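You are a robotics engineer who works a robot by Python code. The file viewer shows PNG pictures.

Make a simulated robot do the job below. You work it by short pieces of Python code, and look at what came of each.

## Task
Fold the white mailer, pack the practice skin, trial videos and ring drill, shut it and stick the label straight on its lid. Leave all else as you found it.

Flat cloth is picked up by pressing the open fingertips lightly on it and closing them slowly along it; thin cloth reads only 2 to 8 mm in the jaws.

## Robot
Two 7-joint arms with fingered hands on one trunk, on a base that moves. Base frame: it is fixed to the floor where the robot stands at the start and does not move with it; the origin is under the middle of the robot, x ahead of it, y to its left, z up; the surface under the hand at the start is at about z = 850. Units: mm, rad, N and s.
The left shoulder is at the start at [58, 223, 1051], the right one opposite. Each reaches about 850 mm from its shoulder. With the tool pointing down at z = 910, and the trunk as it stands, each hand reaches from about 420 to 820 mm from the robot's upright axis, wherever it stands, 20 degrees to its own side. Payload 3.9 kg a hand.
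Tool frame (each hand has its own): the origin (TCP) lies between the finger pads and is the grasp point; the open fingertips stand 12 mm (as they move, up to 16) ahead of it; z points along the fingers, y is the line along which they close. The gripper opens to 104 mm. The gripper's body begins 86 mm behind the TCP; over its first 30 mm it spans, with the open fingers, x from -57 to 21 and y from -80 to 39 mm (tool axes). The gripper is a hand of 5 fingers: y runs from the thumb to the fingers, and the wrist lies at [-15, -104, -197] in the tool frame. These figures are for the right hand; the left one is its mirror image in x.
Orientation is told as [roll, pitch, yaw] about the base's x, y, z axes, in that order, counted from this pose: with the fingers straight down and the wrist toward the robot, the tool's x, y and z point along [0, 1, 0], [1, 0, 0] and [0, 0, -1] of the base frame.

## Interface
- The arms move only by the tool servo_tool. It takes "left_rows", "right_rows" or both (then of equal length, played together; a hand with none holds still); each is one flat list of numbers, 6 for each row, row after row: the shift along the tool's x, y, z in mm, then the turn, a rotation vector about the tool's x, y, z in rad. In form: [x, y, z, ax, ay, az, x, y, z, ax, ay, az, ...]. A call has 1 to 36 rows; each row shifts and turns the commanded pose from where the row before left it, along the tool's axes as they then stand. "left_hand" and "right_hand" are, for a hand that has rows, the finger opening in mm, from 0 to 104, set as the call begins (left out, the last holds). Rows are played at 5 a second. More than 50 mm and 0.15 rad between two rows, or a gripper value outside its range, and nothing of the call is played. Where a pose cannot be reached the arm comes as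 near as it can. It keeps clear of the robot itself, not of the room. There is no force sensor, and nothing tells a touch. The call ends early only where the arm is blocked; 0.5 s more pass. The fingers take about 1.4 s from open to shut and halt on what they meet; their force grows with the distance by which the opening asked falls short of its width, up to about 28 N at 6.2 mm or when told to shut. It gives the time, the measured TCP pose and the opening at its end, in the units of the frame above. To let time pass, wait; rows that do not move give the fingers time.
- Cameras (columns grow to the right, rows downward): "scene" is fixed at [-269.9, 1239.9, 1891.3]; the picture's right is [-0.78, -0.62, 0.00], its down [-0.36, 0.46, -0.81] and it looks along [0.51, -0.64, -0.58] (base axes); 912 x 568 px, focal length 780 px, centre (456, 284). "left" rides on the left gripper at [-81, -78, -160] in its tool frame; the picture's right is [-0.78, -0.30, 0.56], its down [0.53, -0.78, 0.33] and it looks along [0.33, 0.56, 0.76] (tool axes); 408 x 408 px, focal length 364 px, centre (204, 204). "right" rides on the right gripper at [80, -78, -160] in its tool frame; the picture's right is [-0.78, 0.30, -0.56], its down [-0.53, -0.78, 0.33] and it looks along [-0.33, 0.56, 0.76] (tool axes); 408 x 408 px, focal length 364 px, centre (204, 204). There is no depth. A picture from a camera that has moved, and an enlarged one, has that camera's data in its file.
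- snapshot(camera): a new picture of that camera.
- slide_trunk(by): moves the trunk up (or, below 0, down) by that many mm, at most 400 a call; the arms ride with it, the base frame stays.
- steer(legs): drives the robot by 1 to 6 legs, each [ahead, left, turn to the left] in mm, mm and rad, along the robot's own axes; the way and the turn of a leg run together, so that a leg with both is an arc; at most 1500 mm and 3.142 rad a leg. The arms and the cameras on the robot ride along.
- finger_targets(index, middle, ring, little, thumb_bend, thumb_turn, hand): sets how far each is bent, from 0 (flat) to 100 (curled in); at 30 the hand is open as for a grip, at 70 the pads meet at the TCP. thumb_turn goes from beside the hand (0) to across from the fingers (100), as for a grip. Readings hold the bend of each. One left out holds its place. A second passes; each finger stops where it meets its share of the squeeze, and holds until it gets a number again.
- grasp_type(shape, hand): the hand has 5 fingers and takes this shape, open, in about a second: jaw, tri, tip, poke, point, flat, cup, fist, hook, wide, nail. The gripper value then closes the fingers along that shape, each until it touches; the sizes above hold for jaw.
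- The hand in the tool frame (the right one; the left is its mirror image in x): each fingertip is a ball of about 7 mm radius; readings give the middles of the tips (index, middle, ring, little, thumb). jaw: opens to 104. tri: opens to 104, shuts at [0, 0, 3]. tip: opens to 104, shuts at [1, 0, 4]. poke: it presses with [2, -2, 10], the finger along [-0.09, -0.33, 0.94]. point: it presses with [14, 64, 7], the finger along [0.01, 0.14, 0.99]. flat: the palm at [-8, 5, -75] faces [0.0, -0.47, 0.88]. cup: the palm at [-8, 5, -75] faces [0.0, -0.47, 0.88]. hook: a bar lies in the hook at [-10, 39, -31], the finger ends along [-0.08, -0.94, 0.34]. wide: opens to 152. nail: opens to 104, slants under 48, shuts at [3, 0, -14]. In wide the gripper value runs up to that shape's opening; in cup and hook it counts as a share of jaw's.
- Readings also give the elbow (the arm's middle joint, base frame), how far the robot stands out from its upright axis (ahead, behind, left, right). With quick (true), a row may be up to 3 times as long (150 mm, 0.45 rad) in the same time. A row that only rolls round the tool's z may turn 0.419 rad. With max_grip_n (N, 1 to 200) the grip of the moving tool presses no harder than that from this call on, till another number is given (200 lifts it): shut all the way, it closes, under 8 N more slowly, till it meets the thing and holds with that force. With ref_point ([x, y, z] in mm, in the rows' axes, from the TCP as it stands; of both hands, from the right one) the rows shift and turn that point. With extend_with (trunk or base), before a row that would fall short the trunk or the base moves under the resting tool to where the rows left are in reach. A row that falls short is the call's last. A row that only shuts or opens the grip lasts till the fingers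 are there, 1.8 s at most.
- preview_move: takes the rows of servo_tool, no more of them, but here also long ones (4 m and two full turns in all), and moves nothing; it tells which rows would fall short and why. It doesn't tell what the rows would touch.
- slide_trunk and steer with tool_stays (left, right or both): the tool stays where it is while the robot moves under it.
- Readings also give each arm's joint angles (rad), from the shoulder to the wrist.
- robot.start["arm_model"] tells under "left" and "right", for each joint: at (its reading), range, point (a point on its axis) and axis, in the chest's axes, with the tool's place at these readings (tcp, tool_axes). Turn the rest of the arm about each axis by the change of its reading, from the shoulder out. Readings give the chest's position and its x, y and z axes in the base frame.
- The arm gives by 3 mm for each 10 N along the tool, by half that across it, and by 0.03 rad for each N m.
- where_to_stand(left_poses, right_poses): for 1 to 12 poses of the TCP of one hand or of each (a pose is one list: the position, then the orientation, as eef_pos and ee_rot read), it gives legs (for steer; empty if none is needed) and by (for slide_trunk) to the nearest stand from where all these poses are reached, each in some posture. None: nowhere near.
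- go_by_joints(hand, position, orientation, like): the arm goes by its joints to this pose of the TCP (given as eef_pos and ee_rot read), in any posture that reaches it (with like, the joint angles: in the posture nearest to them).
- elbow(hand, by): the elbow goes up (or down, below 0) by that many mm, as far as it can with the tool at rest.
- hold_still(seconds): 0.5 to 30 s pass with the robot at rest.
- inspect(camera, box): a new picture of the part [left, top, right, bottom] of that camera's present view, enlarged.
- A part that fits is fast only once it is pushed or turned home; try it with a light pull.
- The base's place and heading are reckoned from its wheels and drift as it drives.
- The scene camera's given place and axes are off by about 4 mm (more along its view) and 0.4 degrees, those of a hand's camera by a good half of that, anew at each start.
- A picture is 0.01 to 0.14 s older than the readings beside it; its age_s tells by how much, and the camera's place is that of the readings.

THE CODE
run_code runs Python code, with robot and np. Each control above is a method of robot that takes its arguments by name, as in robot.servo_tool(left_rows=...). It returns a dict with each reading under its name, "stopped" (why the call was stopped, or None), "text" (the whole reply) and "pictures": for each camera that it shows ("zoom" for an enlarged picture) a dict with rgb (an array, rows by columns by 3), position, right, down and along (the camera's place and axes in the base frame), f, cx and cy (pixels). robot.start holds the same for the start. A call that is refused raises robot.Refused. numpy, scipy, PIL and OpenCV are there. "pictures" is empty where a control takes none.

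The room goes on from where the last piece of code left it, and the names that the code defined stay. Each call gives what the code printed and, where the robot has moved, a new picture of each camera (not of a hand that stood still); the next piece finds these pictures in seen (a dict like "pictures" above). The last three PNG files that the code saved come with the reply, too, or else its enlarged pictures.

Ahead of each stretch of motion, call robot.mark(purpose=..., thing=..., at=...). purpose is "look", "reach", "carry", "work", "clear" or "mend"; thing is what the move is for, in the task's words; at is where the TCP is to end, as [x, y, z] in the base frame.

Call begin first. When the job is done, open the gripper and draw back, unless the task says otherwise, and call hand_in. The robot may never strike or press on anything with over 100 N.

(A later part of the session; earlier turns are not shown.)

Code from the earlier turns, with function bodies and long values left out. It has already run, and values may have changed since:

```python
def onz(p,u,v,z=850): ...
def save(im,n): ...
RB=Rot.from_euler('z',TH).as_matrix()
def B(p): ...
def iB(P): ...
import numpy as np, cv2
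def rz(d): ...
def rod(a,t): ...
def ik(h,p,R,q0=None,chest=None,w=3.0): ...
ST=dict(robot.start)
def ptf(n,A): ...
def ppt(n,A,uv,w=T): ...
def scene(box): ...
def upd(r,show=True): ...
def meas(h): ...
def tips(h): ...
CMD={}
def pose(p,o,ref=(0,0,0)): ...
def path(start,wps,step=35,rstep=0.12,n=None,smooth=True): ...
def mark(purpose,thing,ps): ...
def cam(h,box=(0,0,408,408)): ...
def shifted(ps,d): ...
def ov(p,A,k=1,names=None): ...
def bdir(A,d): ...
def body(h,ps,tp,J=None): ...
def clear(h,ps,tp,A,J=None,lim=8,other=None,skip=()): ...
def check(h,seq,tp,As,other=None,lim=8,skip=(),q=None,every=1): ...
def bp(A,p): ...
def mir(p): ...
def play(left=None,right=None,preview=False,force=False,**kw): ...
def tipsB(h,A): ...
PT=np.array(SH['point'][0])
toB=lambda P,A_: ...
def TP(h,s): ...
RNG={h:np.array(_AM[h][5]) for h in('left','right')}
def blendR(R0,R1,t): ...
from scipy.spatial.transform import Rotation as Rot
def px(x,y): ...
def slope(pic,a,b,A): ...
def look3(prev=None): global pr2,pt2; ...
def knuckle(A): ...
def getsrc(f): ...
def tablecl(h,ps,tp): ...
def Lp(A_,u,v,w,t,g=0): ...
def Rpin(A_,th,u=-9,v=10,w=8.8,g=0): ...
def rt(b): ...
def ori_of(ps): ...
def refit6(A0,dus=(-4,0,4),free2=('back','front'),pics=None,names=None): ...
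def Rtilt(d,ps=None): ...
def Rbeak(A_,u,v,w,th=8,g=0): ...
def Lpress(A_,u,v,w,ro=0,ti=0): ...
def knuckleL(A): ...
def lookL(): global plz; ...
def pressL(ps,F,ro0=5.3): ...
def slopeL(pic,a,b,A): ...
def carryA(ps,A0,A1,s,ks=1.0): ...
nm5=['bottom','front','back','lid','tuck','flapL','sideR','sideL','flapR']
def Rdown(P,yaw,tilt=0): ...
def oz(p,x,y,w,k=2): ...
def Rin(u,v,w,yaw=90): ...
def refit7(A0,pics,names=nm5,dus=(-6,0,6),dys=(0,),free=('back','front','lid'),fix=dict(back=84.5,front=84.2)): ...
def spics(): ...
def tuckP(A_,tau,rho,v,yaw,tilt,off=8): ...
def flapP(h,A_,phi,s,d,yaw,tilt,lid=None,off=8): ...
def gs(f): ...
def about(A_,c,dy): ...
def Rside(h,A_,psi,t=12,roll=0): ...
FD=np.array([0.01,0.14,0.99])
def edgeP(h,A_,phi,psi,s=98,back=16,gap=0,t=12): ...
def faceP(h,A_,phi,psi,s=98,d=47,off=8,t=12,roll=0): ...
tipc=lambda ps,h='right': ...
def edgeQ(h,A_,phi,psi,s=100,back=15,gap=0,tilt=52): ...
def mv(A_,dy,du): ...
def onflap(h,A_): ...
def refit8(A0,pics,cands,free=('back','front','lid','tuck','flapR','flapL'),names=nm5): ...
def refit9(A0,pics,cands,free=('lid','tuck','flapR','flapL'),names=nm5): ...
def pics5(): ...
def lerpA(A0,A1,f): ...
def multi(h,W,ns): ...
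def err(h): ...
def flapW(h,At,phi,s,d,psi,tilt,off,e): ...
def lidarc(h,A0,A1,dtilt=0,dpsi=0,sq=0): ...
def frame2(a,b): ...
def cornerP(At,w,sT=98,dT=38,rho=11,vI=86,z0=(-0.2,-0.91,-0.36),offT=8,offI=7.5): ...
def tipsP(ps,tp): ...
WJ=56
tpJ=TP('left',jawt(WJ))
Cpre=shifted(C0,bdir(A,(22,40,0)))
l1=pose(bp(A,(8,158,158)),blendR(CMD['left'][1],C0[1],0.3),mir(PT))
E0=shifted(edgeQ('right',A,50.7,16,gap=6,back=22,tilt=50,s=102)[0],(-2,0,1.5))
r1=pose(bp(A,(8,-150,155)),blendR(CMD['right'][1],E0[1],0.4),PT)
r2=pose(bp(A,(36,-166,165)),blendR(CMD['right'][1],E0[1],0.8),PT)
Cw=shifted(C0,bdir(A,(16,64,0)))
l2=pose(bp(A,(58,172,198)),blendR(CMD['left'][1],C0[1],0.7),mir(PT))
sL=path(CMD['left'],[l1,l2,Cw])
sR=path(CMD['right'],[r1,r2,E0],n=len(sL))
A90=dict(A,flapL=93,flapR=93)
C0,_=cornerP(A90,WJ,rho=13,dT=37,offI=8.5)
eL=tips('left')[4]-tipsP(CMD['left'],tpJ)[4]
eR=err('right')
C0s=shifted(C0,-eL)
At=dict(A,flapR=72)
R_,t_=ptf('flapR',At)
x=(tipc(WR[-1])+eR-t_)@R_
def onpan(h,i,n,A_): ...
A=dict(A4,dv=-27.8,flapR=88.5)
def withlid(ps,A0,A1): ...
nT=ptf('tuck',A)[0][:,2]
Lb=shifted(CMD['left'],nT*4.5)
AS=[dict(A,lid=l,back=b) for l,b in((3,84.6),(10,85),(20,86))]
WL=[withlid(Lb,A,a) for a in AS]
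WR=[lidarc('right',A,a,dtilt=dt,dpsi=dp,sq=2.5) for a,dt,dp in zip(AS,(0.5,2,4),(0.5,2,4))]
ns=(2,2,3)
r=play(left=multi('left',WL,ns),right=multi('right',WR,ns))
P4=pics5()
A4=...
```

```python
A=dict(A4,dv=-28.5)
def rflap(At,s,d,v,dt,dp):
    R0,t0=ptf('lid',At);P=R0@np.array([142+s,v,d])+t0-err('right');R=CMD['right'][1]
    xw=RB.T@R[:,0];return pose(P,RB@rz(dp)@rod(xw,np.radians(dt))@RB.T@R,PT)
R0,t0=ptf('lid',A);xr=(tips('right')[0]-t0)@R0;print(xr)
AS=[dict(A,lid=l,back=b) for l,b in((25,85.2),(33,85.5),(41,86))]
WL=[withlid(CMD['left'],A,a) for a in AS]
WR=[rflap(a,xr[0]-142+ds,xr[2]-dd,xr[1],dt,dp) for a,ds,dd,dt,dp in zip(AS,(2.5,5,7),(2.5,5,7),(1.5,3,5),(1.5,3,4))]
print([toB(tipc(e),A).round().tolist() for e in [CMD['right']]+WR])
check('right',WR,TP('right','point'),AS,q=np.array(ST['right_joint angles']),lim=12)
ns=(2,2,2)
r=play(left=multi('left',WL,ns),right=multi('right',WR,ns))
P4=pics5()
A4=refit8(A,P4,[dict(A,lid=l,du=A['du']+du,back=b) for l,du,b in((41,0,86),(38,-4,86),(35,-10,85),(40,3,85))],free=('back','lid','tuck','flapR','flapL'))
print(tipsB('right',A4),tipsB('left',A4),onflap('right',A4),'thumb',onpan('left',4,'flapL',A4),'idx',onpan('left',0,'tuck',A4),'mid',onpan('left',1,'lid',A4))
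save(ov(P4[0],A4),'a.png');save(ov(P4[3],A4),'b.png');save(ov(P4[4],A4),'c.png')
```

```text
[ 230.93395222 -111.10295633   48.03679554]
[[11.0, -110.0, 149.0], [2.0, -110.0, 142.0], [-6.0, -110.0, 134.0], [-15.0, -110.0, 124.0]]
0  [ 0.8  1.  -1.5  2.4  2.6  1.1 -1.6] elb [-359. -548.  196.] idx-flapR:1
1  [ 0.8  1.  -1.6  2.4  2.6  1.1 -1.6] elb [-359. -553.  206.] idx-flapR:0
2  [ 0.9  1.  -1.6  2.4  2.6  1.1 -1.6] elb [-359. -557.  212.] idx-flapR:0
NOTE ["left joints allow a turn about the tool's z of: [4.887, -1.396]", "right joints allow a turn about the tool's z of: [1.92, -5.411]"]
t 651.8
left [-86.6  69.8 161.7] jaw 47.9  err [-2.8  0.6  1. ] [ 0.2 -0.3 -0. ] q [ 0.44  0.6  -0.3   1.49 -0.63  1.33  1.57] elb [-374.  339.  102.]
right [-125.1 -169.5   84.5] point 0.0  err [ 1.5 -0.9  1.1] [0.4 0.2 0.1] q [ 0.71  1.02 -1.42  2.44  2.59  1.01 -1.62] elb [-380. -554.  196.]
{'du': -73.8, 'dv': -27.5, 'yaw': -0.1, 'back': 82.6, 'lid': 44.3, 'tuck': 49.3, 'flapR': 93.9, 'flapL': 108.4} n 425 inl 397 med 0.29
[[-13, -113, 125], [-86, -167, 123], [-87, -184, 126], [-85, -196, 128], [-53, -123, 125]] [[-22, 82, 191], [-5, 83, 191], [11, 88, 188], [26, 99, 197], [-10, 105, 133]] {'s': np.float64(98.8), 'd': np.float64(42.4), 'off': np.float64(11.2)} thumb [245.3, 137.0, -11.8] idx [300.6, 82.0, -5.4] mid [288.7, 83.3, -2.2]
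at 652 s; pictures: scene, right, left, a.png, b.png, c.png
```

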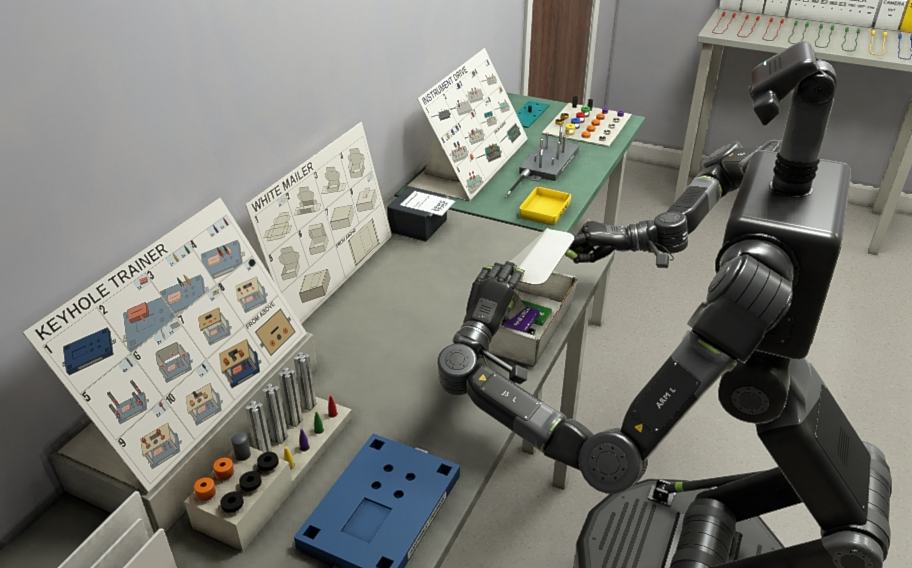

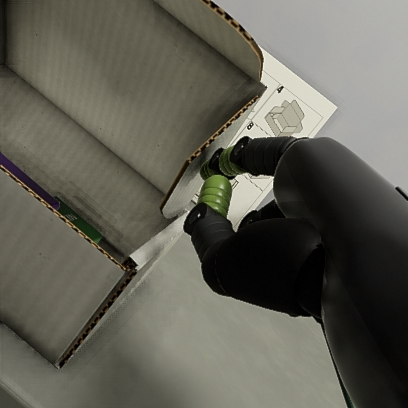

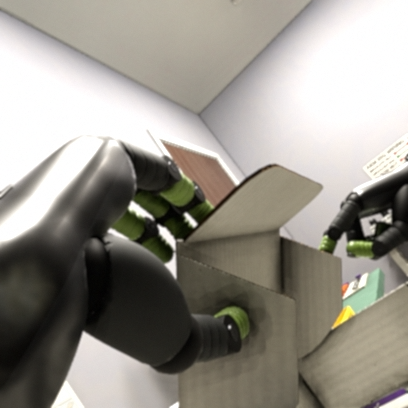

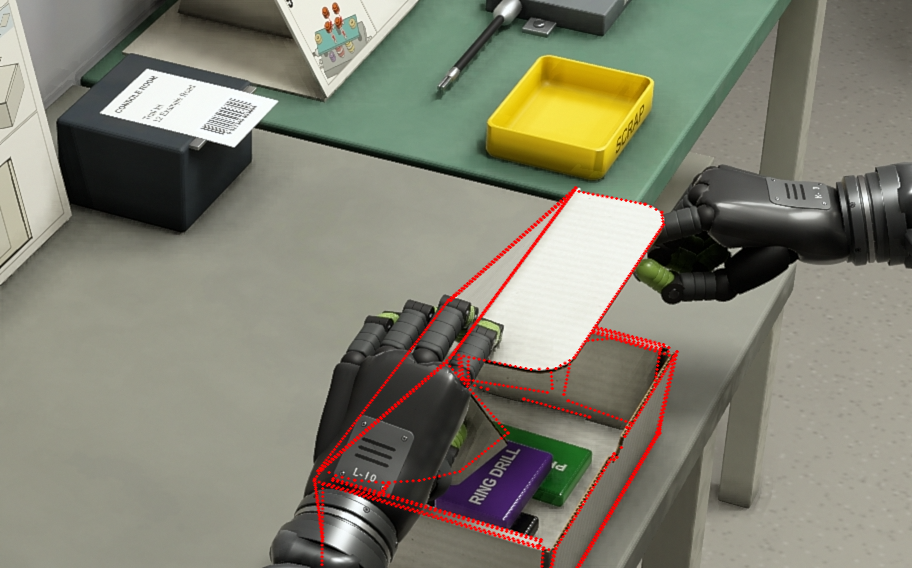

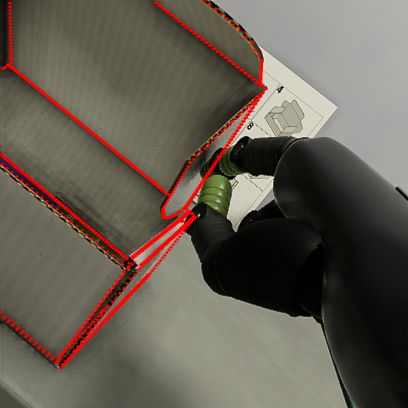

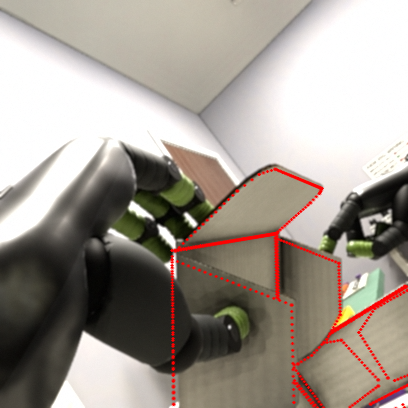

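```python
A=dict(A4,dv=-29,flapL=102)
R0,t0=ptf('lid',A);xr=(tips('right')[0]-t0)@R0;print(xr)
AS=[dict(A,lid=l,back=b) for l,b in((50.5,82.6),(57,82.6),(63.5,82.6))]
WL=[withlid(CMD['left'],A,a) for a in AS]
# keep the left wrist a little higher: less roll than the lid
WR=[rflap(a,xr[0]-142+ds,xr[2]-dd,xr[1],dt,dp) for a,ds,dd,dt,dp in zip(AS,(0,0,0),(1,2,3),(0,0,0),(3,6,9))]
print([toB(tipc(e),A).round().tolist() for e in [CMD['right']]+WR])
tpLm=(ST['left_fingertips'] if False else None)
tpm=(B(tips('left'))-meas('left')[0])@meas('left')[1];print(tpm.round(1),tpJ.round(1))
check('left',WL,tpm,AS,q=np.array(ST['left_joint angles']),lim=15)
check('right',WR,TP('right','point'),AS,q=np.array(ST['right_joint angles']),lim=12)
ns=(2,2,2)
play(left=multi('left',WL,ns),right=multi('right',WR,ns),preview=True)
```

```text
[ 240.82269272 -111.11006763   43.89670324]
[[-15.0, -110.0, 124.0], [-19.0, -110.0, 115.0], [-23.0, -110.0, 104.0], [-25.0, -110.0, 93.0]]
[[ -6.   33.5   3.8]
 [ 10.4  31.3   3.7]
 [ 26.5  26.    1.7]
 [ 42.3  28.3 -11.2]
 [ -0.1 -29.9   2.9]] [[ -6.   34.9   4.8]
 [ 11.   34.9   4.9]
 [ 28.   36.    0.9]
 [ 43.   35.7 -15.4]
 [ -0.  -36.    3.8]]
0  [ 0.5  0.7 -0.4  1.5 -0.5  1.3  1.4] elb [-374.  358.  113.] idx-lid:8 mid-lid:-2 ring-lid:8 idx-tuck:-3 mid-tuck:-2 ring-tuck:10 mid-flapL:14 ring-flapL:14 thumb-flapL:0
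1  [ 0.5  0.7 -0.6  1.5 -0.4  1.3  1.2] elb [-375.  372.  125.] idx-lid:8 mid-lid:-2 ring-lid:8 idx-tuck:-3 mid-tuck:-2 ring-tuck:10 mid-flapL:14 ring-flapL:14 thumb-flapL:0
2  [ 0.5  0.8 -0.7  1.5 -0.4  1.3  1. ] elb [-375.  381.  135.] idx-lid:8 mid-lid:-2 ring-lid:8 idx-tuck:-3 mid-tuck:-2 ring-tuck:10 mid-flapL:14 ring-flapL:14 thumb-flapL:0 thumb-sideL:11 thumb-ridgeL:11 thumb-innerL:14
0  [ 0.8  1.1 -1.6  2.4  2.5  1.  -1.5] elb [-371. -563.  214.] idx-flapR:1
1  [ 0.9  1.1 -1.6  2.4  2.5  0.9 -1.5] elb [-374. -568.  223.] idx-flapR:1
2  [ 0.9  1.1 -1.7  2.3  2.4  0.8 -1.4] elb [-380. -572.  226.] idx-flapR:1 thumb-sideR:11 idx-ridgeR:12 thumb-ridgeR:11 idx-innerR:12
PREVIEW: every row is in reach
at 652 s; pictures: scene
```

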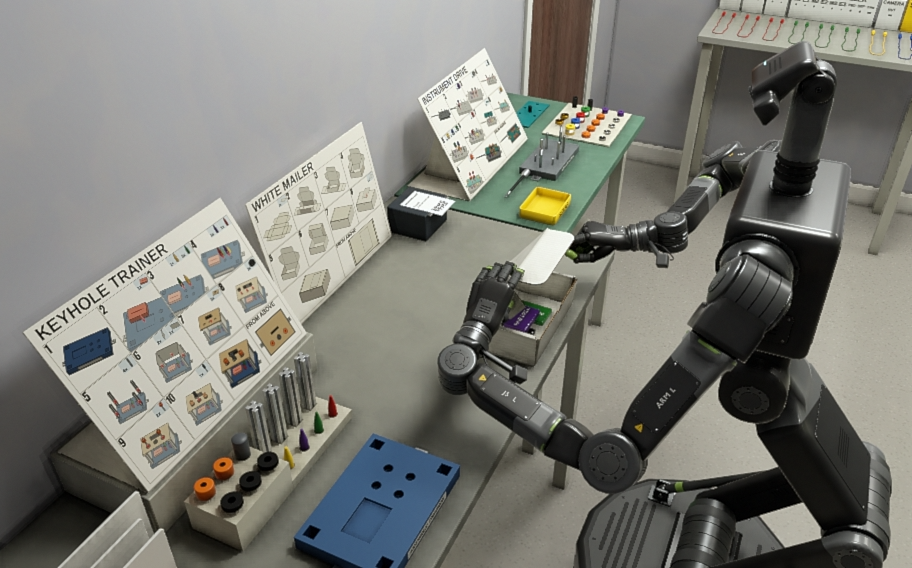

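```python
r=play(left=multi('left',WL,ns),right=multi('right',WR,ns))
def pics5(): return [scene([430,210,600,370]),scene([480,230,600,335]),scene([450,280,590,385]),cam('right'),cam('left')]
P4=pics5()
A4=refit8(A,P4,[dict(A,lid=l,du=A['du']+du,back=b) for l,du,b in((63,0,82.6),(60,0,83),(63,3,82),(61,-3,84))],free=('back','lid','tuck','flapR','flapL'))
print(tipsB('right',A4),tipsB('left',A4),onflap('right',A4),'thumb',onpan('left',4,'flapL',A4),'idx',onpan('left',0,'tuck',A4),'mid',onpan('left',1,'lid',A4))
save(ov(P4[0],A4),'a.png');save(ov(P4[3],A4),'b.png');save(ov(P4[4],A4),'c.png')
```

```text
NOTE ["left joints allow a turn about the tool's z of: [4.538, -5.061]", "right joints allow a turn about the tool's z of: [2.094, -5.061]"]
t 653.4
left [-110.9   69.6  129.4] jaw 49.0  err [-2.9  0.4  3.4] [-0.1  0.  -0.1] q [ 0.36  0.55 -0.24  1.49 -0.7   1.48  1.23] elb [-391.  326.   81.]
right [-130.  -173.4   52.2] point 96.1  err [2.  0.7 0.1] [ 0.4  0.  -0.1] q [ 0.66  1.11 -1.43  2.33  2.43  0.72 -1.48] elb [-400. -572.  210.]
{'du': -72.1, 'dv': -26.8, 'yaw': -0.1, 'back': 84.6, 'lid': 61.2, 'tuck': 49.1, 'flapR': 91.9, 'flapL': 185.2} n 302 inl 280 med 0.18
[[-24, -111, 94], [-89, -177, 91], [-87, -194, 93], [-83, -205, 96], [-63, -129, 93]] [[-57, 81, 154], [-41, 83, 160], [-25, 87, 162], [-13, 99, 175], [-27, 104, 102]] {'s': np.float64(96.6), 'd': np.float64(39.2), 'off': np.float64(7.6)} thumb [245.4, 100.0, -33.4] idx [299.5, 81.2, -7.7] mid [289.7, 82.5, -4.6]
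at 653 s; pictures: scene, right, left, a.png, b.png, c.png
```

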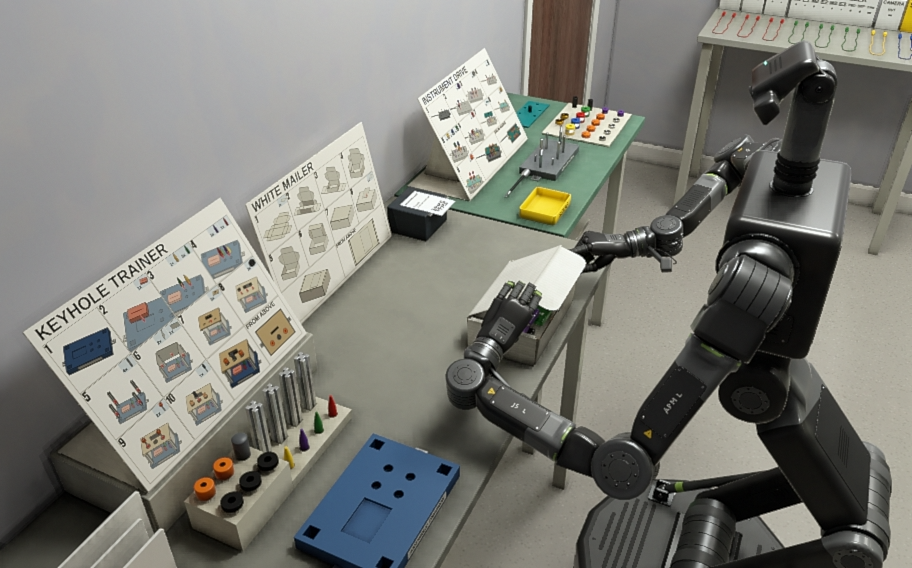

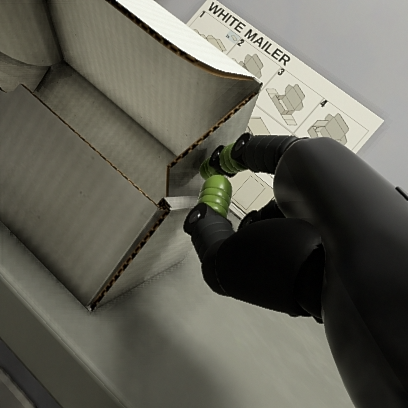

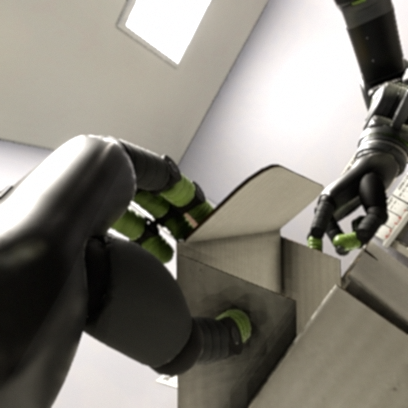

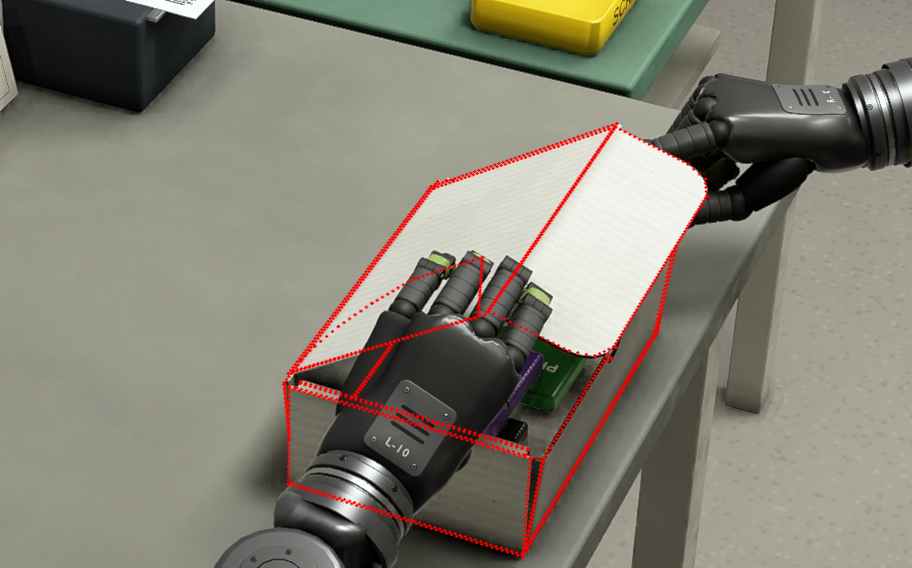

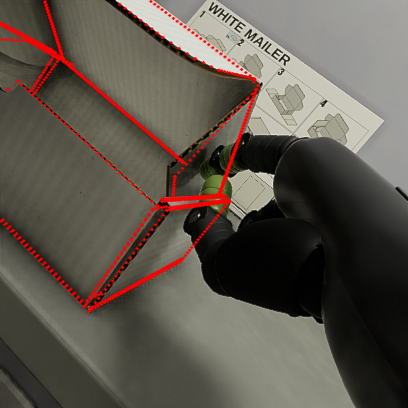

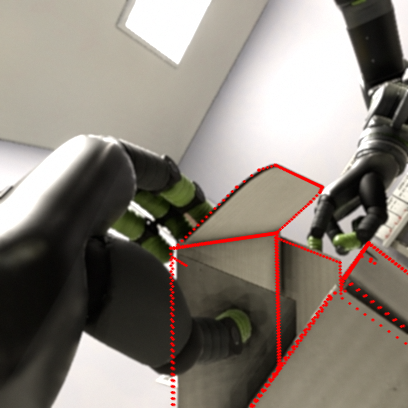

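```python
A=dict(A4,flapL=88,flapR=88,dv=-28)
Af=dict(A,tuck=46)
iL=tpJ[0];eL=tips('left')[0]-tipsP(CMD['left'],tpm)[0];print(eL)
RLend=pose((0,0,0),(A['yaw']-90,-2,0))[1]
RLend=RB@rod(np.array([0,1.,0]),np.radians(-6))@RB.T@RLend
print(np.round(RB.T@RLend,2),np.degrees(Rot.from_matrix(CMD['left'][1].T@RLend).magnitude()))
def lidI(At,s,v,R,off=7.3,e=None): return pose(ppt('lid',At,(142+s,v),-off)-(eL if e is None else e),R,iL)
def tuckI(At,rho,v,R,off=7.5): return pose(ppt('tuck',At,(282+rho,v),-off)-eL,R,iL)
bl=lambda f: blendR(CMD['left'][1],RLend,f)
WL=[tuckI(A,14,81,bl(0.18)),tuckI(Af,5,80,bl(0.38)),lidI(A,141,78,bl(0.52),7.2),lidI(A,120,72,bl(0.72)),lidI(A,85,50,bl(0.95)),lidI(A,48,15,bl(1))]
nsL=(2,2,1,2,3,2)
sL=multi('left',WL,nsL)
def edgeT(At,tau,back,gap=0,v=0,yaw=18,tilt=-10):
    a=dict(At,tuck=tau);R=pose((0,0,0),(At['yaw']+yaw,tilt,0))[1]
    P=ppt('tuck',a,(349,v),0)+bdir(At,(-8.5-gap,0,0))
    return pose(P,R,PT-back*FD),a
T0,_=edgeT(A,46,13,gap=9)
br=lambda f: blendR(CMD['right'][1],T0[1],f)
WR=[pose(bp(A,p),br(f),PT) for p,f in(((-30,-128,100),0.1),((-85,-132,112),0.4),((-122,-95,120),0.7))]+[T0]
sR=path(CMD['right'],WR,n=len(sL))
oR=[body('right',w,TP('right','point')) for w in sR]
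q=check('left',sL,tpJ,Af,q=np.array(ST['left_joint angles']),lim=6,other=oR)
qr=check('right',sR,TP('right','point'),Af,q=np.array(ST['right_joint angles']),lim=12)
TT=[edgeT(A,t,b) for t,b in((48,13),(60,12),(75,10),(90,7),(103,4))]
print([toB(tipc(t[0]),A).round().tolist() for t in TT])
check('right',[t[0] for t in TT],TP('right','point'),[t[1] for t in TT],q=qr,lim=12,other=body('left',sL[-1],tpJ))
play(left=sL,right=sR+path(T0,[t[0] for t in TT]),preview=True)
```

```text
[-2.90437039  0.46825506  3.45421956]
[[ 0.99  0.    0.1 ]
 [-0.   -1.    0.03]
 [ 0.1  -0.03 -0.99]] 74.43759004102996
0  [ 0.4  0.7 -0.4  1.5 -0.6  1.3  1.2] elb [-387.  371.  118.] mid-lid:0 idx-tuck:-4 mid-tuck:0 thumb-flapL:-1
1  [ 0.5  0.8 -0.6  1.6 -0.6  1.2  1.2] elb [-385.  398.  148.] idx-lid:5 mid-lid:-0 idx-tuck:-4 mid-tuck:-0
2  [ 0.6  0.9 -0.7  1.7 -0.6  1.1  1.3] elb [-380.  415.  176.] idx-lid:1 mid-lid:3 idx-tuck:-4 mid-tuck:3
3  [ 0.7  1.  -0.8  1.7 -0.7  1.   1.4] elb [-373.  427.  201.] idx-lid:-3 idx-tuck:-4
4  [ 0.9  1.  -0.9  1.8 -0.8  1.   1.7] elb [-357.  433.  231.] idx-lid:-1 idx-tuck:-0
5  [ 1.   1.  -1.   1.8 -0.9  1.   1.8] elb [-341.  431.  253.] idx-lid:-1
6  [ 1.2  1.  -1.2  1.8 -1.   1.   2. ] elb [-324.  427.  275.] idx-lid:-1
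7  [ 1.3  1.  -1.3  1.8 -1.1  1.   2.1] elb [-305.  417.  293.] idx-lid:-1
8  [ 1.5  0.9 -1.5  1.7 -1.2  1.   2.2] elb [-285.  403.  311.] idx-lid:-1
9  [ 1.5  0.8 -1.5  1.7 -1.2  1.   2.3] elb [-266.  386.  326.] idx-lid:-1
10  [ 1.6  0.7 -1.6  1.6 -1.2  1.   2.3] elb [-247.  365.  329.] idx-lid:-1 thumb-lid:3 thumb-flapL:3
11  [ 1.6  0.7 -1.6  1.6 -1.2  1.   2.3] elb [-230.  342.  328.] idx-lid:-1 thumb-lid:4
0  [ 1.   1.2 -1.7  2.4  2.6  0.8 -1.5] elb [-384. -582.  253.] 
1  [ 1.2  1.2 -1.9  2.5  2.7  0.8 -1.5] elb [-375. -585.  280.] 
2 IKERR 18 [ 1.4  1.2 -2.1  2.5  2.8  0.9 -1.5] elb [-366. -584.  300.] 
3 IKERR 42 [ 1.9  1.  -2.5  2.5  2.8  0.9 -1.2] elb [-317. -558.  369.] 
4 IKERR 64 [ 1.8  1.  -2.5  2.5  2.8  0.9 -1.2] elb [-315. -557.  364.] 
5 IKERR 87 [ 1.8  1.  -2.5  2.5  2.8  0.9 -1.1] elb [-302. -548.  360.] 
6 IKERR 110 [ 1.8  0.9 -2.5  2.5  2.8  0.9 -1.1] elb [-286. -535.  356.] 
7 IKERR 130 [ 1.7  0.8 -2.5  2.5  2.8  1.  -1. ] elb [-273. -523.  353.] 
8 IKERR 148 [ 1.7  0.8 -2.5  2.5  2.8  1.  -1. ] elb [-259. -509.  352.] 
9 IKERR 166 [ 1.7  0.7 -2.5  2.5  2.8  1.  -0.9] elb [-245. -492.  353.] 
10 IKERR 184 [ 1.7  0.6 -2.5  2.5  2.8  1.  -0.8] elb [-232. -474.  359.] idx-tuck:11
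11 IKERR 204 [ 1.8  0.6 -2.5  2.5  2.8  1.  -0.7] elb [-221. -455.  372.] idx-tuck:5
[[-112.0, -0.0, 123.0], [-107.0, -0.0, 110.0], [-98.0, -0.0, 98.0], [-85.0, -0.0, 89.0], [-71.0, -0.0, 85.0]]
0 IKERR 202 [ 1.8  0.6 -2.5  2.5  2.8  1.  -0.7] elb [-222. -458.  373.] idx-tuck:-3
1 IKERR 196 [ 1.7  0.6 -2.5  2.5  2.8  1.  -0.8] elb [-221. -458.  362.] idx-tuck:-2
2 IKERR 191 [ 1.7  0.6 -2.5  2.5  2.8  1.1 -0.8] elb [-222. -459.  354.] idx-tuck:-1
3 IKERR 188 [ 1.7  0.6 -2.5  2.5  2.8  1.1 -0.8] elb [-223. -461.  352.] idx-front:12 idx-tuck:-1
4 IKERR 188 [ 1.7  0.6 -2.5  2.5  2.8  1.1 -0.8] elb [-225. -464.  354.] idx-front:9 idx-tuck:0
PREVIEW: right hand would fall short: row 3, 4, 5, 6, 7, 8, 9, 10, 11, 12, 13, 14 (row 3: joint 4, 5 at its end (1 is at the shoulder); short by 14.0 mm and 0.035 rad; another posture of the arm reaches the last pose; with extend_with the robot looks for a place from which the rows are in reach)
at 653 s; pictures: scene
```

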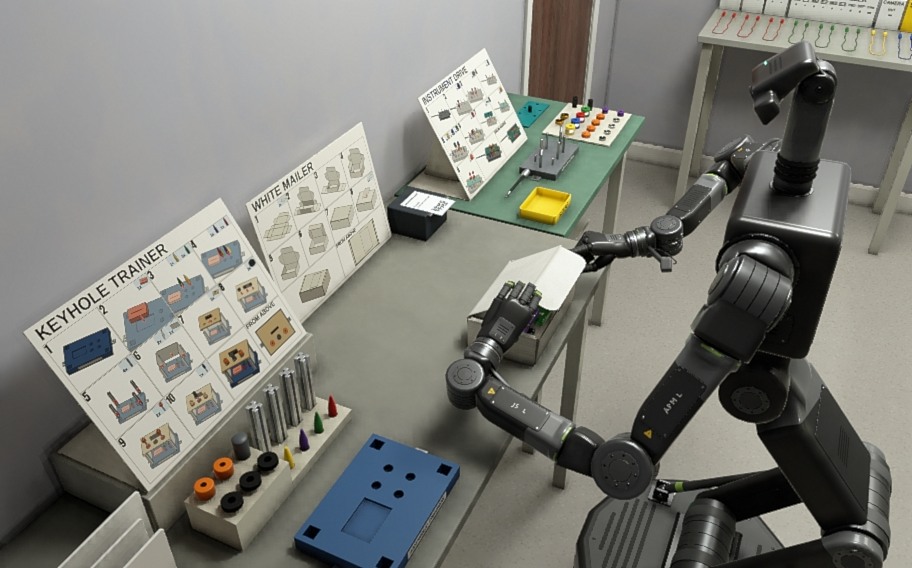

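```python
print(getsrc('ik'));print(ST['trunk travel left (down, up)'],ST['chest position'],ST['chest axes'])
def Rfing(At,fu,lean,spin):
    f=np.array([np.sin(np.radians(fu)),np.sin(np.radians(lean))*np.cos(np.radians(fu)),-np.cos(np.radians(lean))*np.cos(np.radians(fu))])
    a=np.array([1.,0,0]);a-=f*(a@f);a/=np.linalg.norm(a);b=np.cross(a,f)
    yy=np.cos(np.radians(spin))*a+np.sin(np.radians(spin))*b
    return RB@rz(At['yaw'])@frame2(f,yy)@frame2(FD,np.array([0,1.,0])).T
def edgeU(At,tau,back,R,gap=0,v=0):
    a=dict(At,tuck=tau)
    return pose(ppt('tuck',a,(349,v),0)+bdir(At,(-8.3-gap,0,0)),R,PT-back*FD),a
qR=np.array(ST['right_joint angles']);out=[]
for v in (-72,-40,0):
  for lean in (0,20,35,50):
    for spin in (0,30,60,90,110,130):
        R=Rfing(A,-3,lean,spin);ok=True;txt=[];mx=0
        for tau,b in((47,13),(103,4)):
            ps,a=edgeU(A,tau,b,R,v=v);q=qR
            for s_ in path(CMD['right'],[ps],n=5): q,e,J=ik('right',s_[0],s_[1],q)
            m=np.min(np.minimum(q-RNG['right'][:,0],RNG['right'][:,1]-q))
            c=[x for x in clear('right',ps,TP('right','point'),a,J,4) if not x.startswith('idx-tuck')]
            txt.append((round(e),round(m,2),c))
            if e>1 or c: ok=False
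        if ok: print(v,lean,spin,round(np.degrees(Rot.from_matrix(CMD['right'][1].T@R).magnitude())),txt,q.round(1))
```

```text
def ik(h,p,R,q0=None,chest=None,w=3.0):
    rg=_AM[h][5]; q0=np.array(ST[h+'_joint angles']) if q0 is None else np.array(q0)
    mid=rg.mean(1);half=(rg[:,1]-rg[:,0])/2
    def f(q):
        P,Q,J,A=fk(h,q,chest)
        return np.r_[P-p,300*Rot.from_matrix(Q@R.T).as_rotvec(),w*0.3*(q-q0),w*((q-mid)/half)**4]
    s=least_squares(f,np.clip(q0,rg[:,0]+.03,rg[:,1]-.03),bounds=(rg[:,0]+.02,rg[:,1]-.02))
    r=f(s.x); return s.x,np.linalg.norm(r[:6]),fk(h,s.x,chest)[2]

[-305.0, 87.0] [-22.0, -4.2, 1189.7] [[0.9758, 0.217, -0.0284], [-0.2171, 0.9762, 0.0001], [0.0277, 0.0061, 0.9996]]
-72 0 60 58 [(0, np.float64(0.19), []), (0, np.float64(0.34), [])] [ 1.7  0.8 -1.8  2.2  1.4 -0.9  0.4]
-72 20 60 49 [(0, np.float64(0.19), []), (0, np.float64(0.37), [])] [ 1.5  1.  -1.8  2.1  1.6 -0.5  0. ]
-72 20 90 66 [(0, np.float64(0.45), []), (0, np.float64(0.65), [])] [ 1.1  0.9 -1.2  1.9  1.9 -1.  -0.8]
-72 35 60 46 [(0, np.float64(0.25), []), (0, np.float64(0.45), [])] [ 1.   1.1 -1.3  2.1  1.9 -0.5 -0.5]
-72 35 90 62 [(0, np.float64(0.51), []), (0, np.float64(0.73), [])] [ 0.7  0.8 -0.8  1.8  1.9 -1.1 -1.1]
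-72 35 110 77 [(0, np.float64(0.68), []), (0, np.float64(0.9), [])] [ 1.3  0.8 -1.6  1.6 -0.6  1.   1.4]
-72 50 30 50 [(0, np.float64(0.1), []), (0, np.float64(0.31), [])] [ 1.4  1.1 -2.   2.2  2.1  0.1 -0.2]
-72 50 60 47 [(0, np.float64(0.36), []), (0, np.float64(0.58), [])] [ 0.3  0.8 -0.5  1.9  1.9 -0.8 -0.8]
at 653 s; pictures: none, as the robot has not moved
```

```python
RT=Rfing(A,-3,30,82);VT=-66
T0,_=edgeU(A,45,13,RT,gap=9,v=VT)
br=lambda f: blendR(CMD['right'][1],RT,f)
WR=[pose(bp(A,p),br(f),PT) for p,f in(((-30,-130,101),0.12),((-85,-135,112),0.5),((-123,-105,120),0.85))]+[T0]
WL=[tuckI(A,14,81,bl(0.18)),tuckI(Af,5,80,bl(0.38),8.5),lidI(A,141,77,bl(0.52),8.3),lidI(A,118,62,bl(0.72),7.8),lidI(A,80,10,bl(0.95),7.6),lidI(A,47,-50,bl(1),7.6)]
nsL=(2,2,1,2,3,3)
sL=multi('left',WL,nsL)
sR=path(CMD['right'],WR,n=len(sL))
oR=[body('right',w,TP('right','point')) for w in sR]
q=check('left',sL,tpJ,Af,q=np.array(ST['left_joint angles']),lim=4,other=oR,every=2)
qr=check('right',sR,TP('right','point'),Af,q=np.array(ST['right_joint angles']),lim=12)
TT=[edgeU(A,t,b,RT,v=VT) for t,b in((48,13),(60,12),(75,10),(90,7),(103,4))]
print([toB(tipc(t[0]),A).round().tolist() for t in TT])
check('right',[t[0] for t in TT],TP('right','point'),[t[1] for t in TT],q=qr,lim=15,other=body('left',sL[-1],tpJ))
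play(left=sL,right=sR+path(T0,[t[0] for t in TT]),preview=True)
```

```text
0  [ 0.4  0.7 -0.4  1.5 -0.6  1.3  1.2] elb [-387.  371.  118.] mid-lid:0 idx-tuck:-4 mid-tuck:0 thumb-flapL:-1
2  [ 0.6  0.9 -0.7  1.7 -0.6  1.1  1.3] elb [-380.  415.  176.] idx-lid:1 mid-lid:4 idx-tuck:-3 mid-tuck:4
4  [ 0.9  1.  -0.9  1.8 -0.8  1.   1.7] elb [-356.  432.  232.] idx-lid:-0 idx-tuck:1
6  [ 1.2  1.  -1.2  1.8 -1.   0.9  2. ] elb [-317.  422.  275.] idx-lid:-1
8  [ 1.5  0.8 -1.5  1.7 -1.2  0.9  2.2] elb [-267.  387.  314.] idx-lid:-1 thumb-lid:-2 thumb-flapL:0
10  [ 1.6  0.7 -1.6  1.6 -1.2  0.9  2.4] elb [-229.  341.  338.] idx-lid:-1 thumb-lid:3
12  [ 1.6  0.5 -1.7  1.5 -1.2  0.9  2.4] elb [-204.  296.  342.] idx-lid:-1
0  [ 0.9  1.2 -1.6  2.3  2.4  0.6 -1.4] elb [-396. -586.  251.] 
1  [ 1.1  1.3 -1.7  2.3  2.4  0.5 -1.3] elb [-401. -594.  275.] 
2  [ 1.2  1.3 -1.8  2.3  2.4  0.4 -1.3] elb [-409. -599.  291.] 
3  [ 1.3  1.3 -1.9  2.3  2.4  0.2 -1.2] elb [-417. -603.  303.] 
4  [ 1.4  1.4 -2.   2.3  2.3  0.1 -1.1] elb [-423. -605.  312.] 
5  [ 1.4  1.4 -2.   2.3  2.1  0.  -0.9] elb [-427. -607.  318.] 
6  [ 1.1  1.4 -1.5  2.3  1.9 -0.1 -0.8] elb [-437. -607.  301.] 
7  [ 0.8  1.4 -1.3  2.3  2.  -0.3 -0.8] elb [-439. -606.  289.] 
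8  [ 0.7  1.3 -1.1  2.3  1.9 -0.4 -0.8] elb [-436. -603.  276.] 
9  [ 0.6  1.3 -0.9  2.2  1.9 -0.5 -0.8] elb [-430. -598.  257.] 
10  [ 0.6  1.2 -0.8  2.2  1.9 -0.7 -0.7] elb [-420. -588.  234.] 
11  [ 0.6  1.1 -0.8  2.2  1.8 -0.9 -0.7] elb [-398. -569.  206.] 
12  [ 0.7  0.9 -0.8  2.1  1.8 -1.  -0.6] elb [-366. -543.  183.] idx-tuck:9
[[-112.0, -60.0, 124.0], [-107.0, -60.0, 112.0], [-98.0, -61.0, 99.0], [-85.0, -63.0, 90.0], [-71.0, -64.0, 85.0]]
0  [ 0.7  0.9 -0.7  2.1  1.7 -1.  -0.6] elb [-363. -536.  174.] idx-tuck:-0 mid-tuck:14 thumb-tuck:13
1  [ 0.6  0.9 -0.7  2.1  1.7 -1.  -0.7] elb [-366. -531.  165.] idx-tuck:-0 mid-tuck:14 thumb-tuck:13
2  [ 0.6  0.8 -0.7  2.   1.7 -1.  -0.7] elb [-365. -524.  156.] idx-tuck:0 mid-tuck:15 thumb-tuck:12
3  [ 0.6  0.8 -0.7  2.   1.7 -1.1 -0.7] elb [-361. -516.  149.] idx-front:10 mid-front:14 idx-tuck:1 thumb-tuck:12 mid-earFR:14 mid-sideR:10 mid-ridgeR:10 mid-innerR:13
4  [ 0.6  0.8 -0.7  1.9  1.7 -1.1 -0.8] elb [-355. -509.  146.] idx-front:6 thumb-front:10 idx-tuck:1 thumb-tuck:12 mid-earFR:11 thumb-earFR:13 mid-flapR:11 mid-sideR:7 ring-sideR:13 thumb-sideR:10 mid-ridgeR:7 ring-ridgeR:13 thumb-ridgeR:12 mid-innerR:11 thumb-innerR:14
PREVIEW: every row is in reach
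at 653 s; pictures: scene
```

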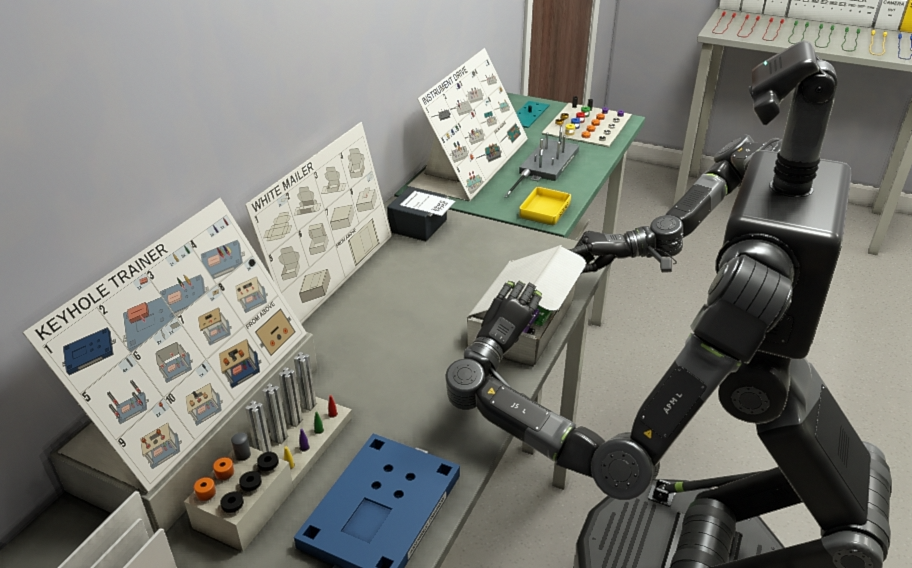

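```python
RLend=pose((0,0,0),(A['yaw']-90,-5,0))[1];RLend=RB@rod(np.array([0,1.,0]),np.radians(-6))@RB.T@RLend
WL=[tuckI(A,14,81,bl(0.18)),tuckI(Af,5,80,bl(0.38),8.5),lidI(A,141,77,bl(0.54),8.5,e=np.array([-2.9,0.4,2.8])),lidI(A,118,66,bl(0.76),8,e=np.array([-2.6,0.4,2])),lidI(A,84,25,bl(1),8,e=np.array([-2.3,0.4,1])),lidI(A,47,-50,bl(1),8.3,e=np.array([-2,0,0]))]
nsL=(2,2,2,3,3,3)
sL=multi('left',WL,nsL)
T0s=shifted(T0,(-2,0,0))
sR=path(CMD['right'],WR[:-1]+[T0s],n=len(sL))
q=check('left',sL,tpJ,Af,q=np.array(ST['left_joint angles']),lim=2,every=2)
mark('reach','tuck flap of the mailer',T0s)
r=play(left=sL,right=sR)
P4=pics5()
nm6=[n for n in nm5 if not n.startswith('flap')]
A4=refit8(A,P4,[dict(A,lid=l,du=A['du']+du,back=b,tuck=45) for l,du,b in((61,0,84.6),(58,0,84.6),(55,0,84.6),(64,0,84.6),(61,4,84))],free=('back','lid','tuck'),names=nm6)
print(tipsB('right',A4),tipsB('left',A4),'idx',onpan('left',0,'lid',A4),'edge',toB(ppt('tuck',A4,(349,VT),0),A4).round(1))
save(ov(P4[0],A4),'a.png');save(ov(P4[3],A4),'b.png');save(ov(P4[4],A4),'c.png')
```

```text
0  [ 0.4  0.7 -0.4  1.5 -0.6  1.3  1.2] elb [-387.  372.  118.] mid-lid:0 idx-tuck:-4 mid-tuck:0 thumb-flapL:-0
2  [ 0.6  0.9 -0.7  1.7 -0.6  1.1  1.3] elb [-380.  417.  177.] idx-lid:1 idx-tuck:-3
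4  [ 0.8  1.  -0.9  1.8 -0.8  1.   1.6] elb [-364.  433.  225.] idx-lid:-3 idx-tuck:-3
6  [ 1.1  1.  -1.1  1.8 -0.9  0.9  1.8] elb [-340.  433.  263.] idx-lid:1
8  [ 1.4  1.  -1.4  1.8 -1.1  0.9  2.1] elb [-311.  422.  299.] idx-lid:1
10  [ 1.6  0.8 -1.6  1.8 -1.2  1.   2.3] elb [-263.  384.  336.] idx-lid:1
12  [ 1.7  0.6 -1.7  1.6 -1.3  1.   2.5] elb [-226.  336.  354.] idx-lid:2
14  [ 1.6  0.5 -1.7  1.5 -1.3  0.9  2.5] elb [-201.  289.  352.] 
NOTE ["left joints allow a turn about the tool's z of: [5.585, -0.873]", "right joints allow a turn about the tool's z of: [0.349, -2.967]"]
t 657.6
left [-23.7 -45.1 115. ] jaw 55.6  err [-3.2 -1.4  0.7] [-0.1 -0.1 -0.2] q [ 1.17  0.38 -0.98  1.53 -1.78  1.42  2.51] elb [-215.  267.  220.]
right [-186.9 -145.6  103.4] point 96.1  err [ 3.6 -0.  -0. ] [ 0.1 -0.   0.3] q [ 1.7   1.05 -2.03  2.14  2.4  -0.45 -1.06] elb [-323. -560.  353.]
{'du': -79.9, 'dv': -10.8, 'yaw': -2.2, 'back': 90.8, 'lid': 49.3, 'tuck': 50.3} n 58 inl 41 med 0.55
[[-111, -81, 128], [-89, -166, 152], [-73, -173, 156], [-61, -175, 158], [-115, -120, 141]] [[53, -66, 107], [71, -66, 109], [86, -65, 114], [101, -69, 129], [56, 4, 115]] idx [177.9, -66.2, -14.9] edge [-102.9  -66.   150.7]
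at 658 s; pictures: scene, right, left, a.png, b.png, c.png
```

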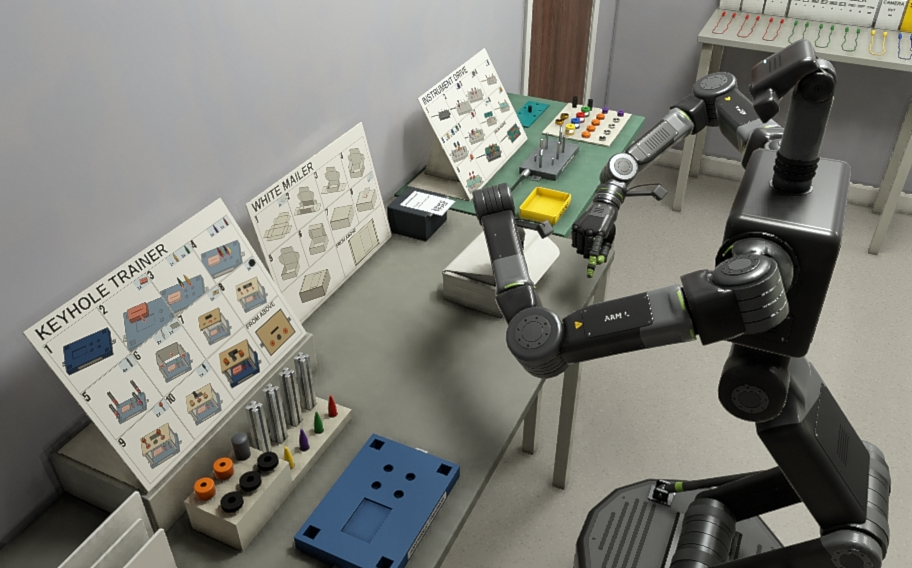

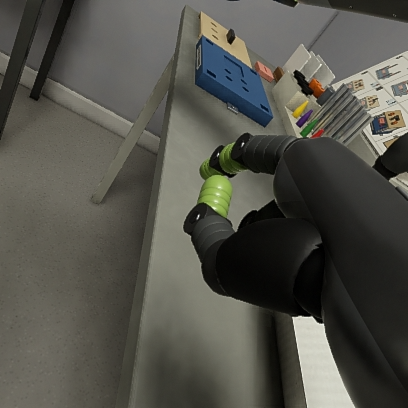

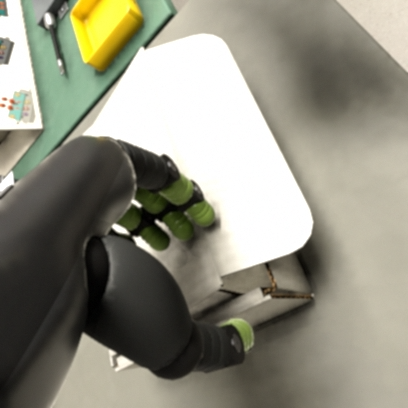

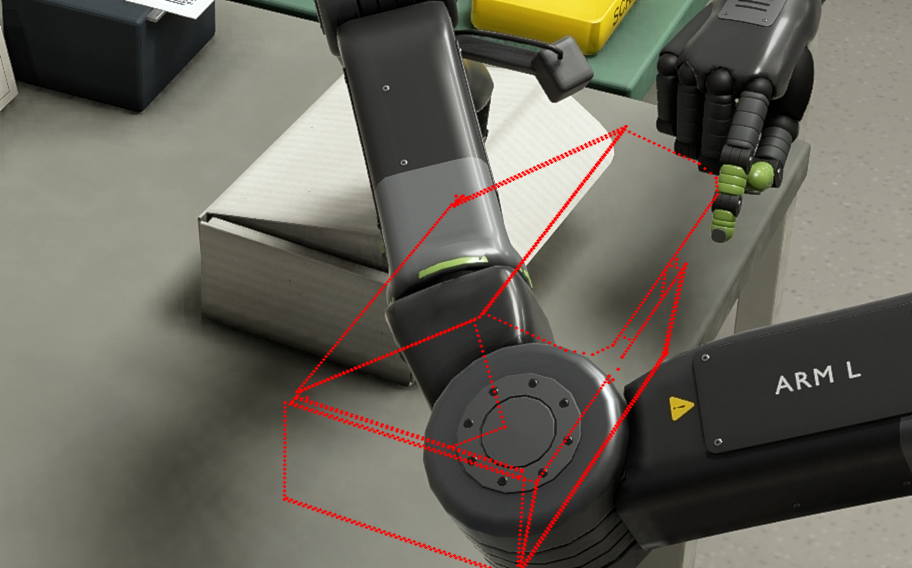

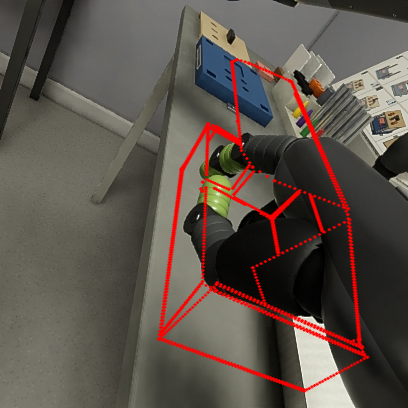

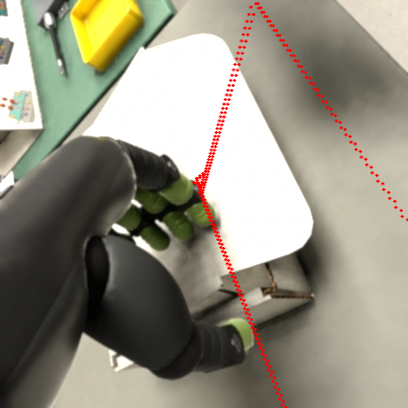

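```python
P4=[scene([425,205,585,325]),scene([430,245,520,325]),cam('left'),cam('right')]
p=P4[0]
print(tips('left').round(),[iB(onz(p,x,y,850+w)).round() for x,y,w in []])
pp=scene([430,210,600,370]);print(pp['rgb'].shape)
pts=[iB(onz(pp,x,y,850+w)).round() for x,y,w in ((202,320,1),(410,385,1),(203,215,74))];print(pts)
d=pts[0]-pts[1];yaw=np.degrees(np.arctan2(d[1],d[0]));print(yaw,np.linalg.norm(d))
c=(pts[0]+pts[1])/2-rz(yaw)@np.array([0,116,0]);print(c)
A4=refit8(A,P4,[dict(A,du=c[0],dv=c[1],yaw=yaw+dy,lid=l,tuck=t) for l,t,dy in((78,49,0),(82,49,0),(75,45,0),(78,45,2),(78,45,-2))],free=('back','lid','tuck','front'),names=nm6+['ridgeL'])
print(tipsB('right',A4),tipsB('left',A4),'idx',onpan('left',0,'lid',A4),onpan('left',1,'lid',A4),'edge',toB(ppt('tuck',A4,(349,VT),0),A4).round(1))
save(ov(P4[0],A4),'a.png');save(ov(P4[2],A4),'b.png');save(P4[1]['rgb'],'c.png')
```

```text
[[-29. -79. 107.]
 [-11. -79. 109.]
 [  4. -79. 114.]
 [ 18. -83. 129.]
 [-24.  -9. 115.]] []
(568, 912, 3)
[array([117., -31.,   1.]), array([-26., -27.,   1.]), array([120., -41.,  74.])]
-1.6022613462709754 143.05593311708537
[  42.25651341 -144.95464542    1.        ]
{'du': 39.5, 'dv': -148.7, 'yaw': -3.0, 'back': 88.2, 'lid': 79.2, 'tuck': 49.3, 'front': 88.2} n 156 inl 119 med 0.55
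[[-236, 49, 128], [-213, -36, 152], [-197, -43, 156], [-185, -45, 158], [-240, 10, 141]] [[-72, 66, 107], [-54, 66, 109], [-39, 67, 114], [-25, 64, 129], [-71, 136, 115]] idx [292.2, 66.0, -1.6] [275.0, 66.5, -7.4] edge [-117.2  -66.    63.3]
at 658 s; pictures: a.png, b.png, c.png
```

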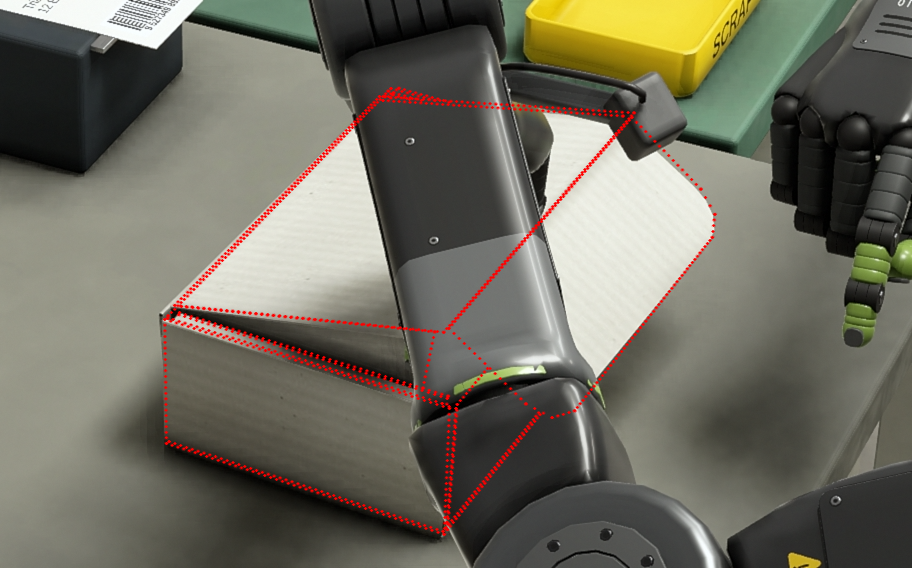

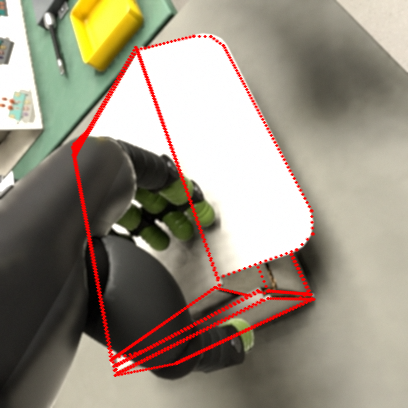

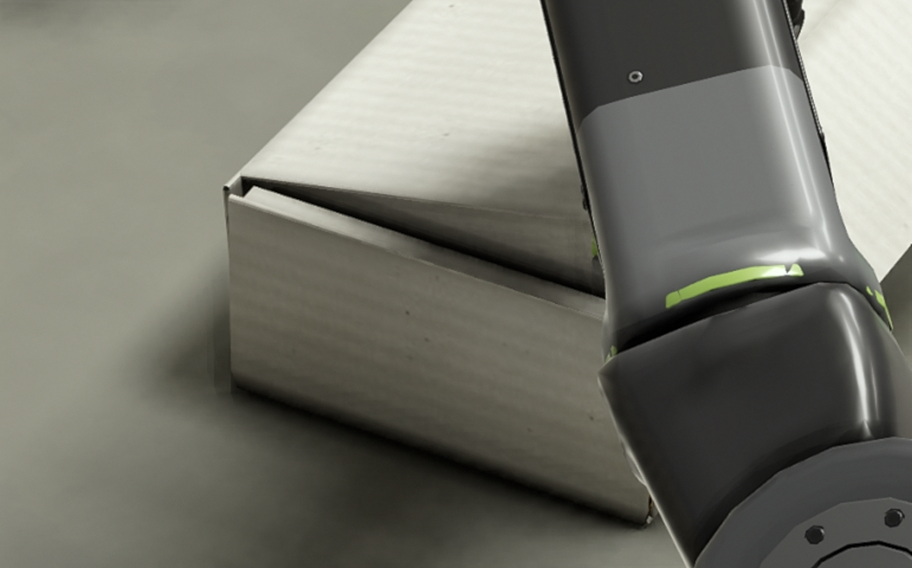

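```python
A=dict(A4,du=41,back=87,lid=80.4,front=86)
def lidmove(h,A0,A1,i=0):
    R0,t0=ptf('lid',A0);R1,t1=ptf('lid',A1);p=tips(h)[i];return R1@R0.T@(p-t0)+t1-p
WL=[shifted(CMD['left'],lidmove('left',A,dict(A,back=b,lid=l),1)) for b,l in((86,73),(85,66),(84.6,59))]
mark('mend','lid of the mailer: let it rise so the tuck can swing in',WL[-1])
r=play(left=path(CMD['left'],WL,n=5))
def pics6(): return [scene([425,190,585,325]),scene([430,235,520,325]),cam('left'),cam('right')]
P4=pics6()
A4=refit8(A,P4,[dict(A,lid=l,tuck=46,back=85) for l in (60,66,72,78,82)],free=('back','lid','tuck','front'),names=nm6+['ridgeL'])
print(tipsB('right',A4),tipsB('left',A4),'idx',onpan('left',0,'lid',A4),onpan('left',1,'lid',A4),'edge',toB(ppt('tuck',A4,(349,VT),0),A4).round(1))
save(ov(P4[0],A4),'a.png');save(ov(P4[2],A4),'b.png')
```

```text
NOTE ["left joints allow a turn about the tool's z of: [1.222, -0.873]"]
t 659.6
left [  5.7 -44.  163. ] jaw 55.3  err [-2.8  1.2 -0.8] [ 0.  -0.1 -0.1] q [ 1.28  0.32 -0.96  1.38 -1.72  1.49  2.46] elb [-197.  247.  256.]
right [-187.  -145.7  103.4] point 96.1  err [ 3.5 -0.1 -0. ] [ 0.1 -0.   0.3] q [ 1.7   1.05 -2.03  2.14  2.4  -0.44 -1.06] elb [-323. -560.  353.]
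{'du': 39.1, 'dv': -148.4, 'yaw': -4.0, 'back': 84.3, 'lid': 65.7, 'tuck': 37.8, 'front': 83.1} n 253 inl 231 med 0.23
[[-236, 45, 128], [-211, -40, 152], [-196, -47, 156], [-183, -48, 158], [-240, 6, 141]] [[-44, 68, 155], [-26, 68, 157], [-11, 70, 162], [4, 67, 177], [-43, 138, 163]] idx [289.5, 67.6, -10.4] [274.8, 68.4, -21.0] edge [-109.3  -66.   133.5]
at 660 s; pictures: scene, left, a.png, b.png
```

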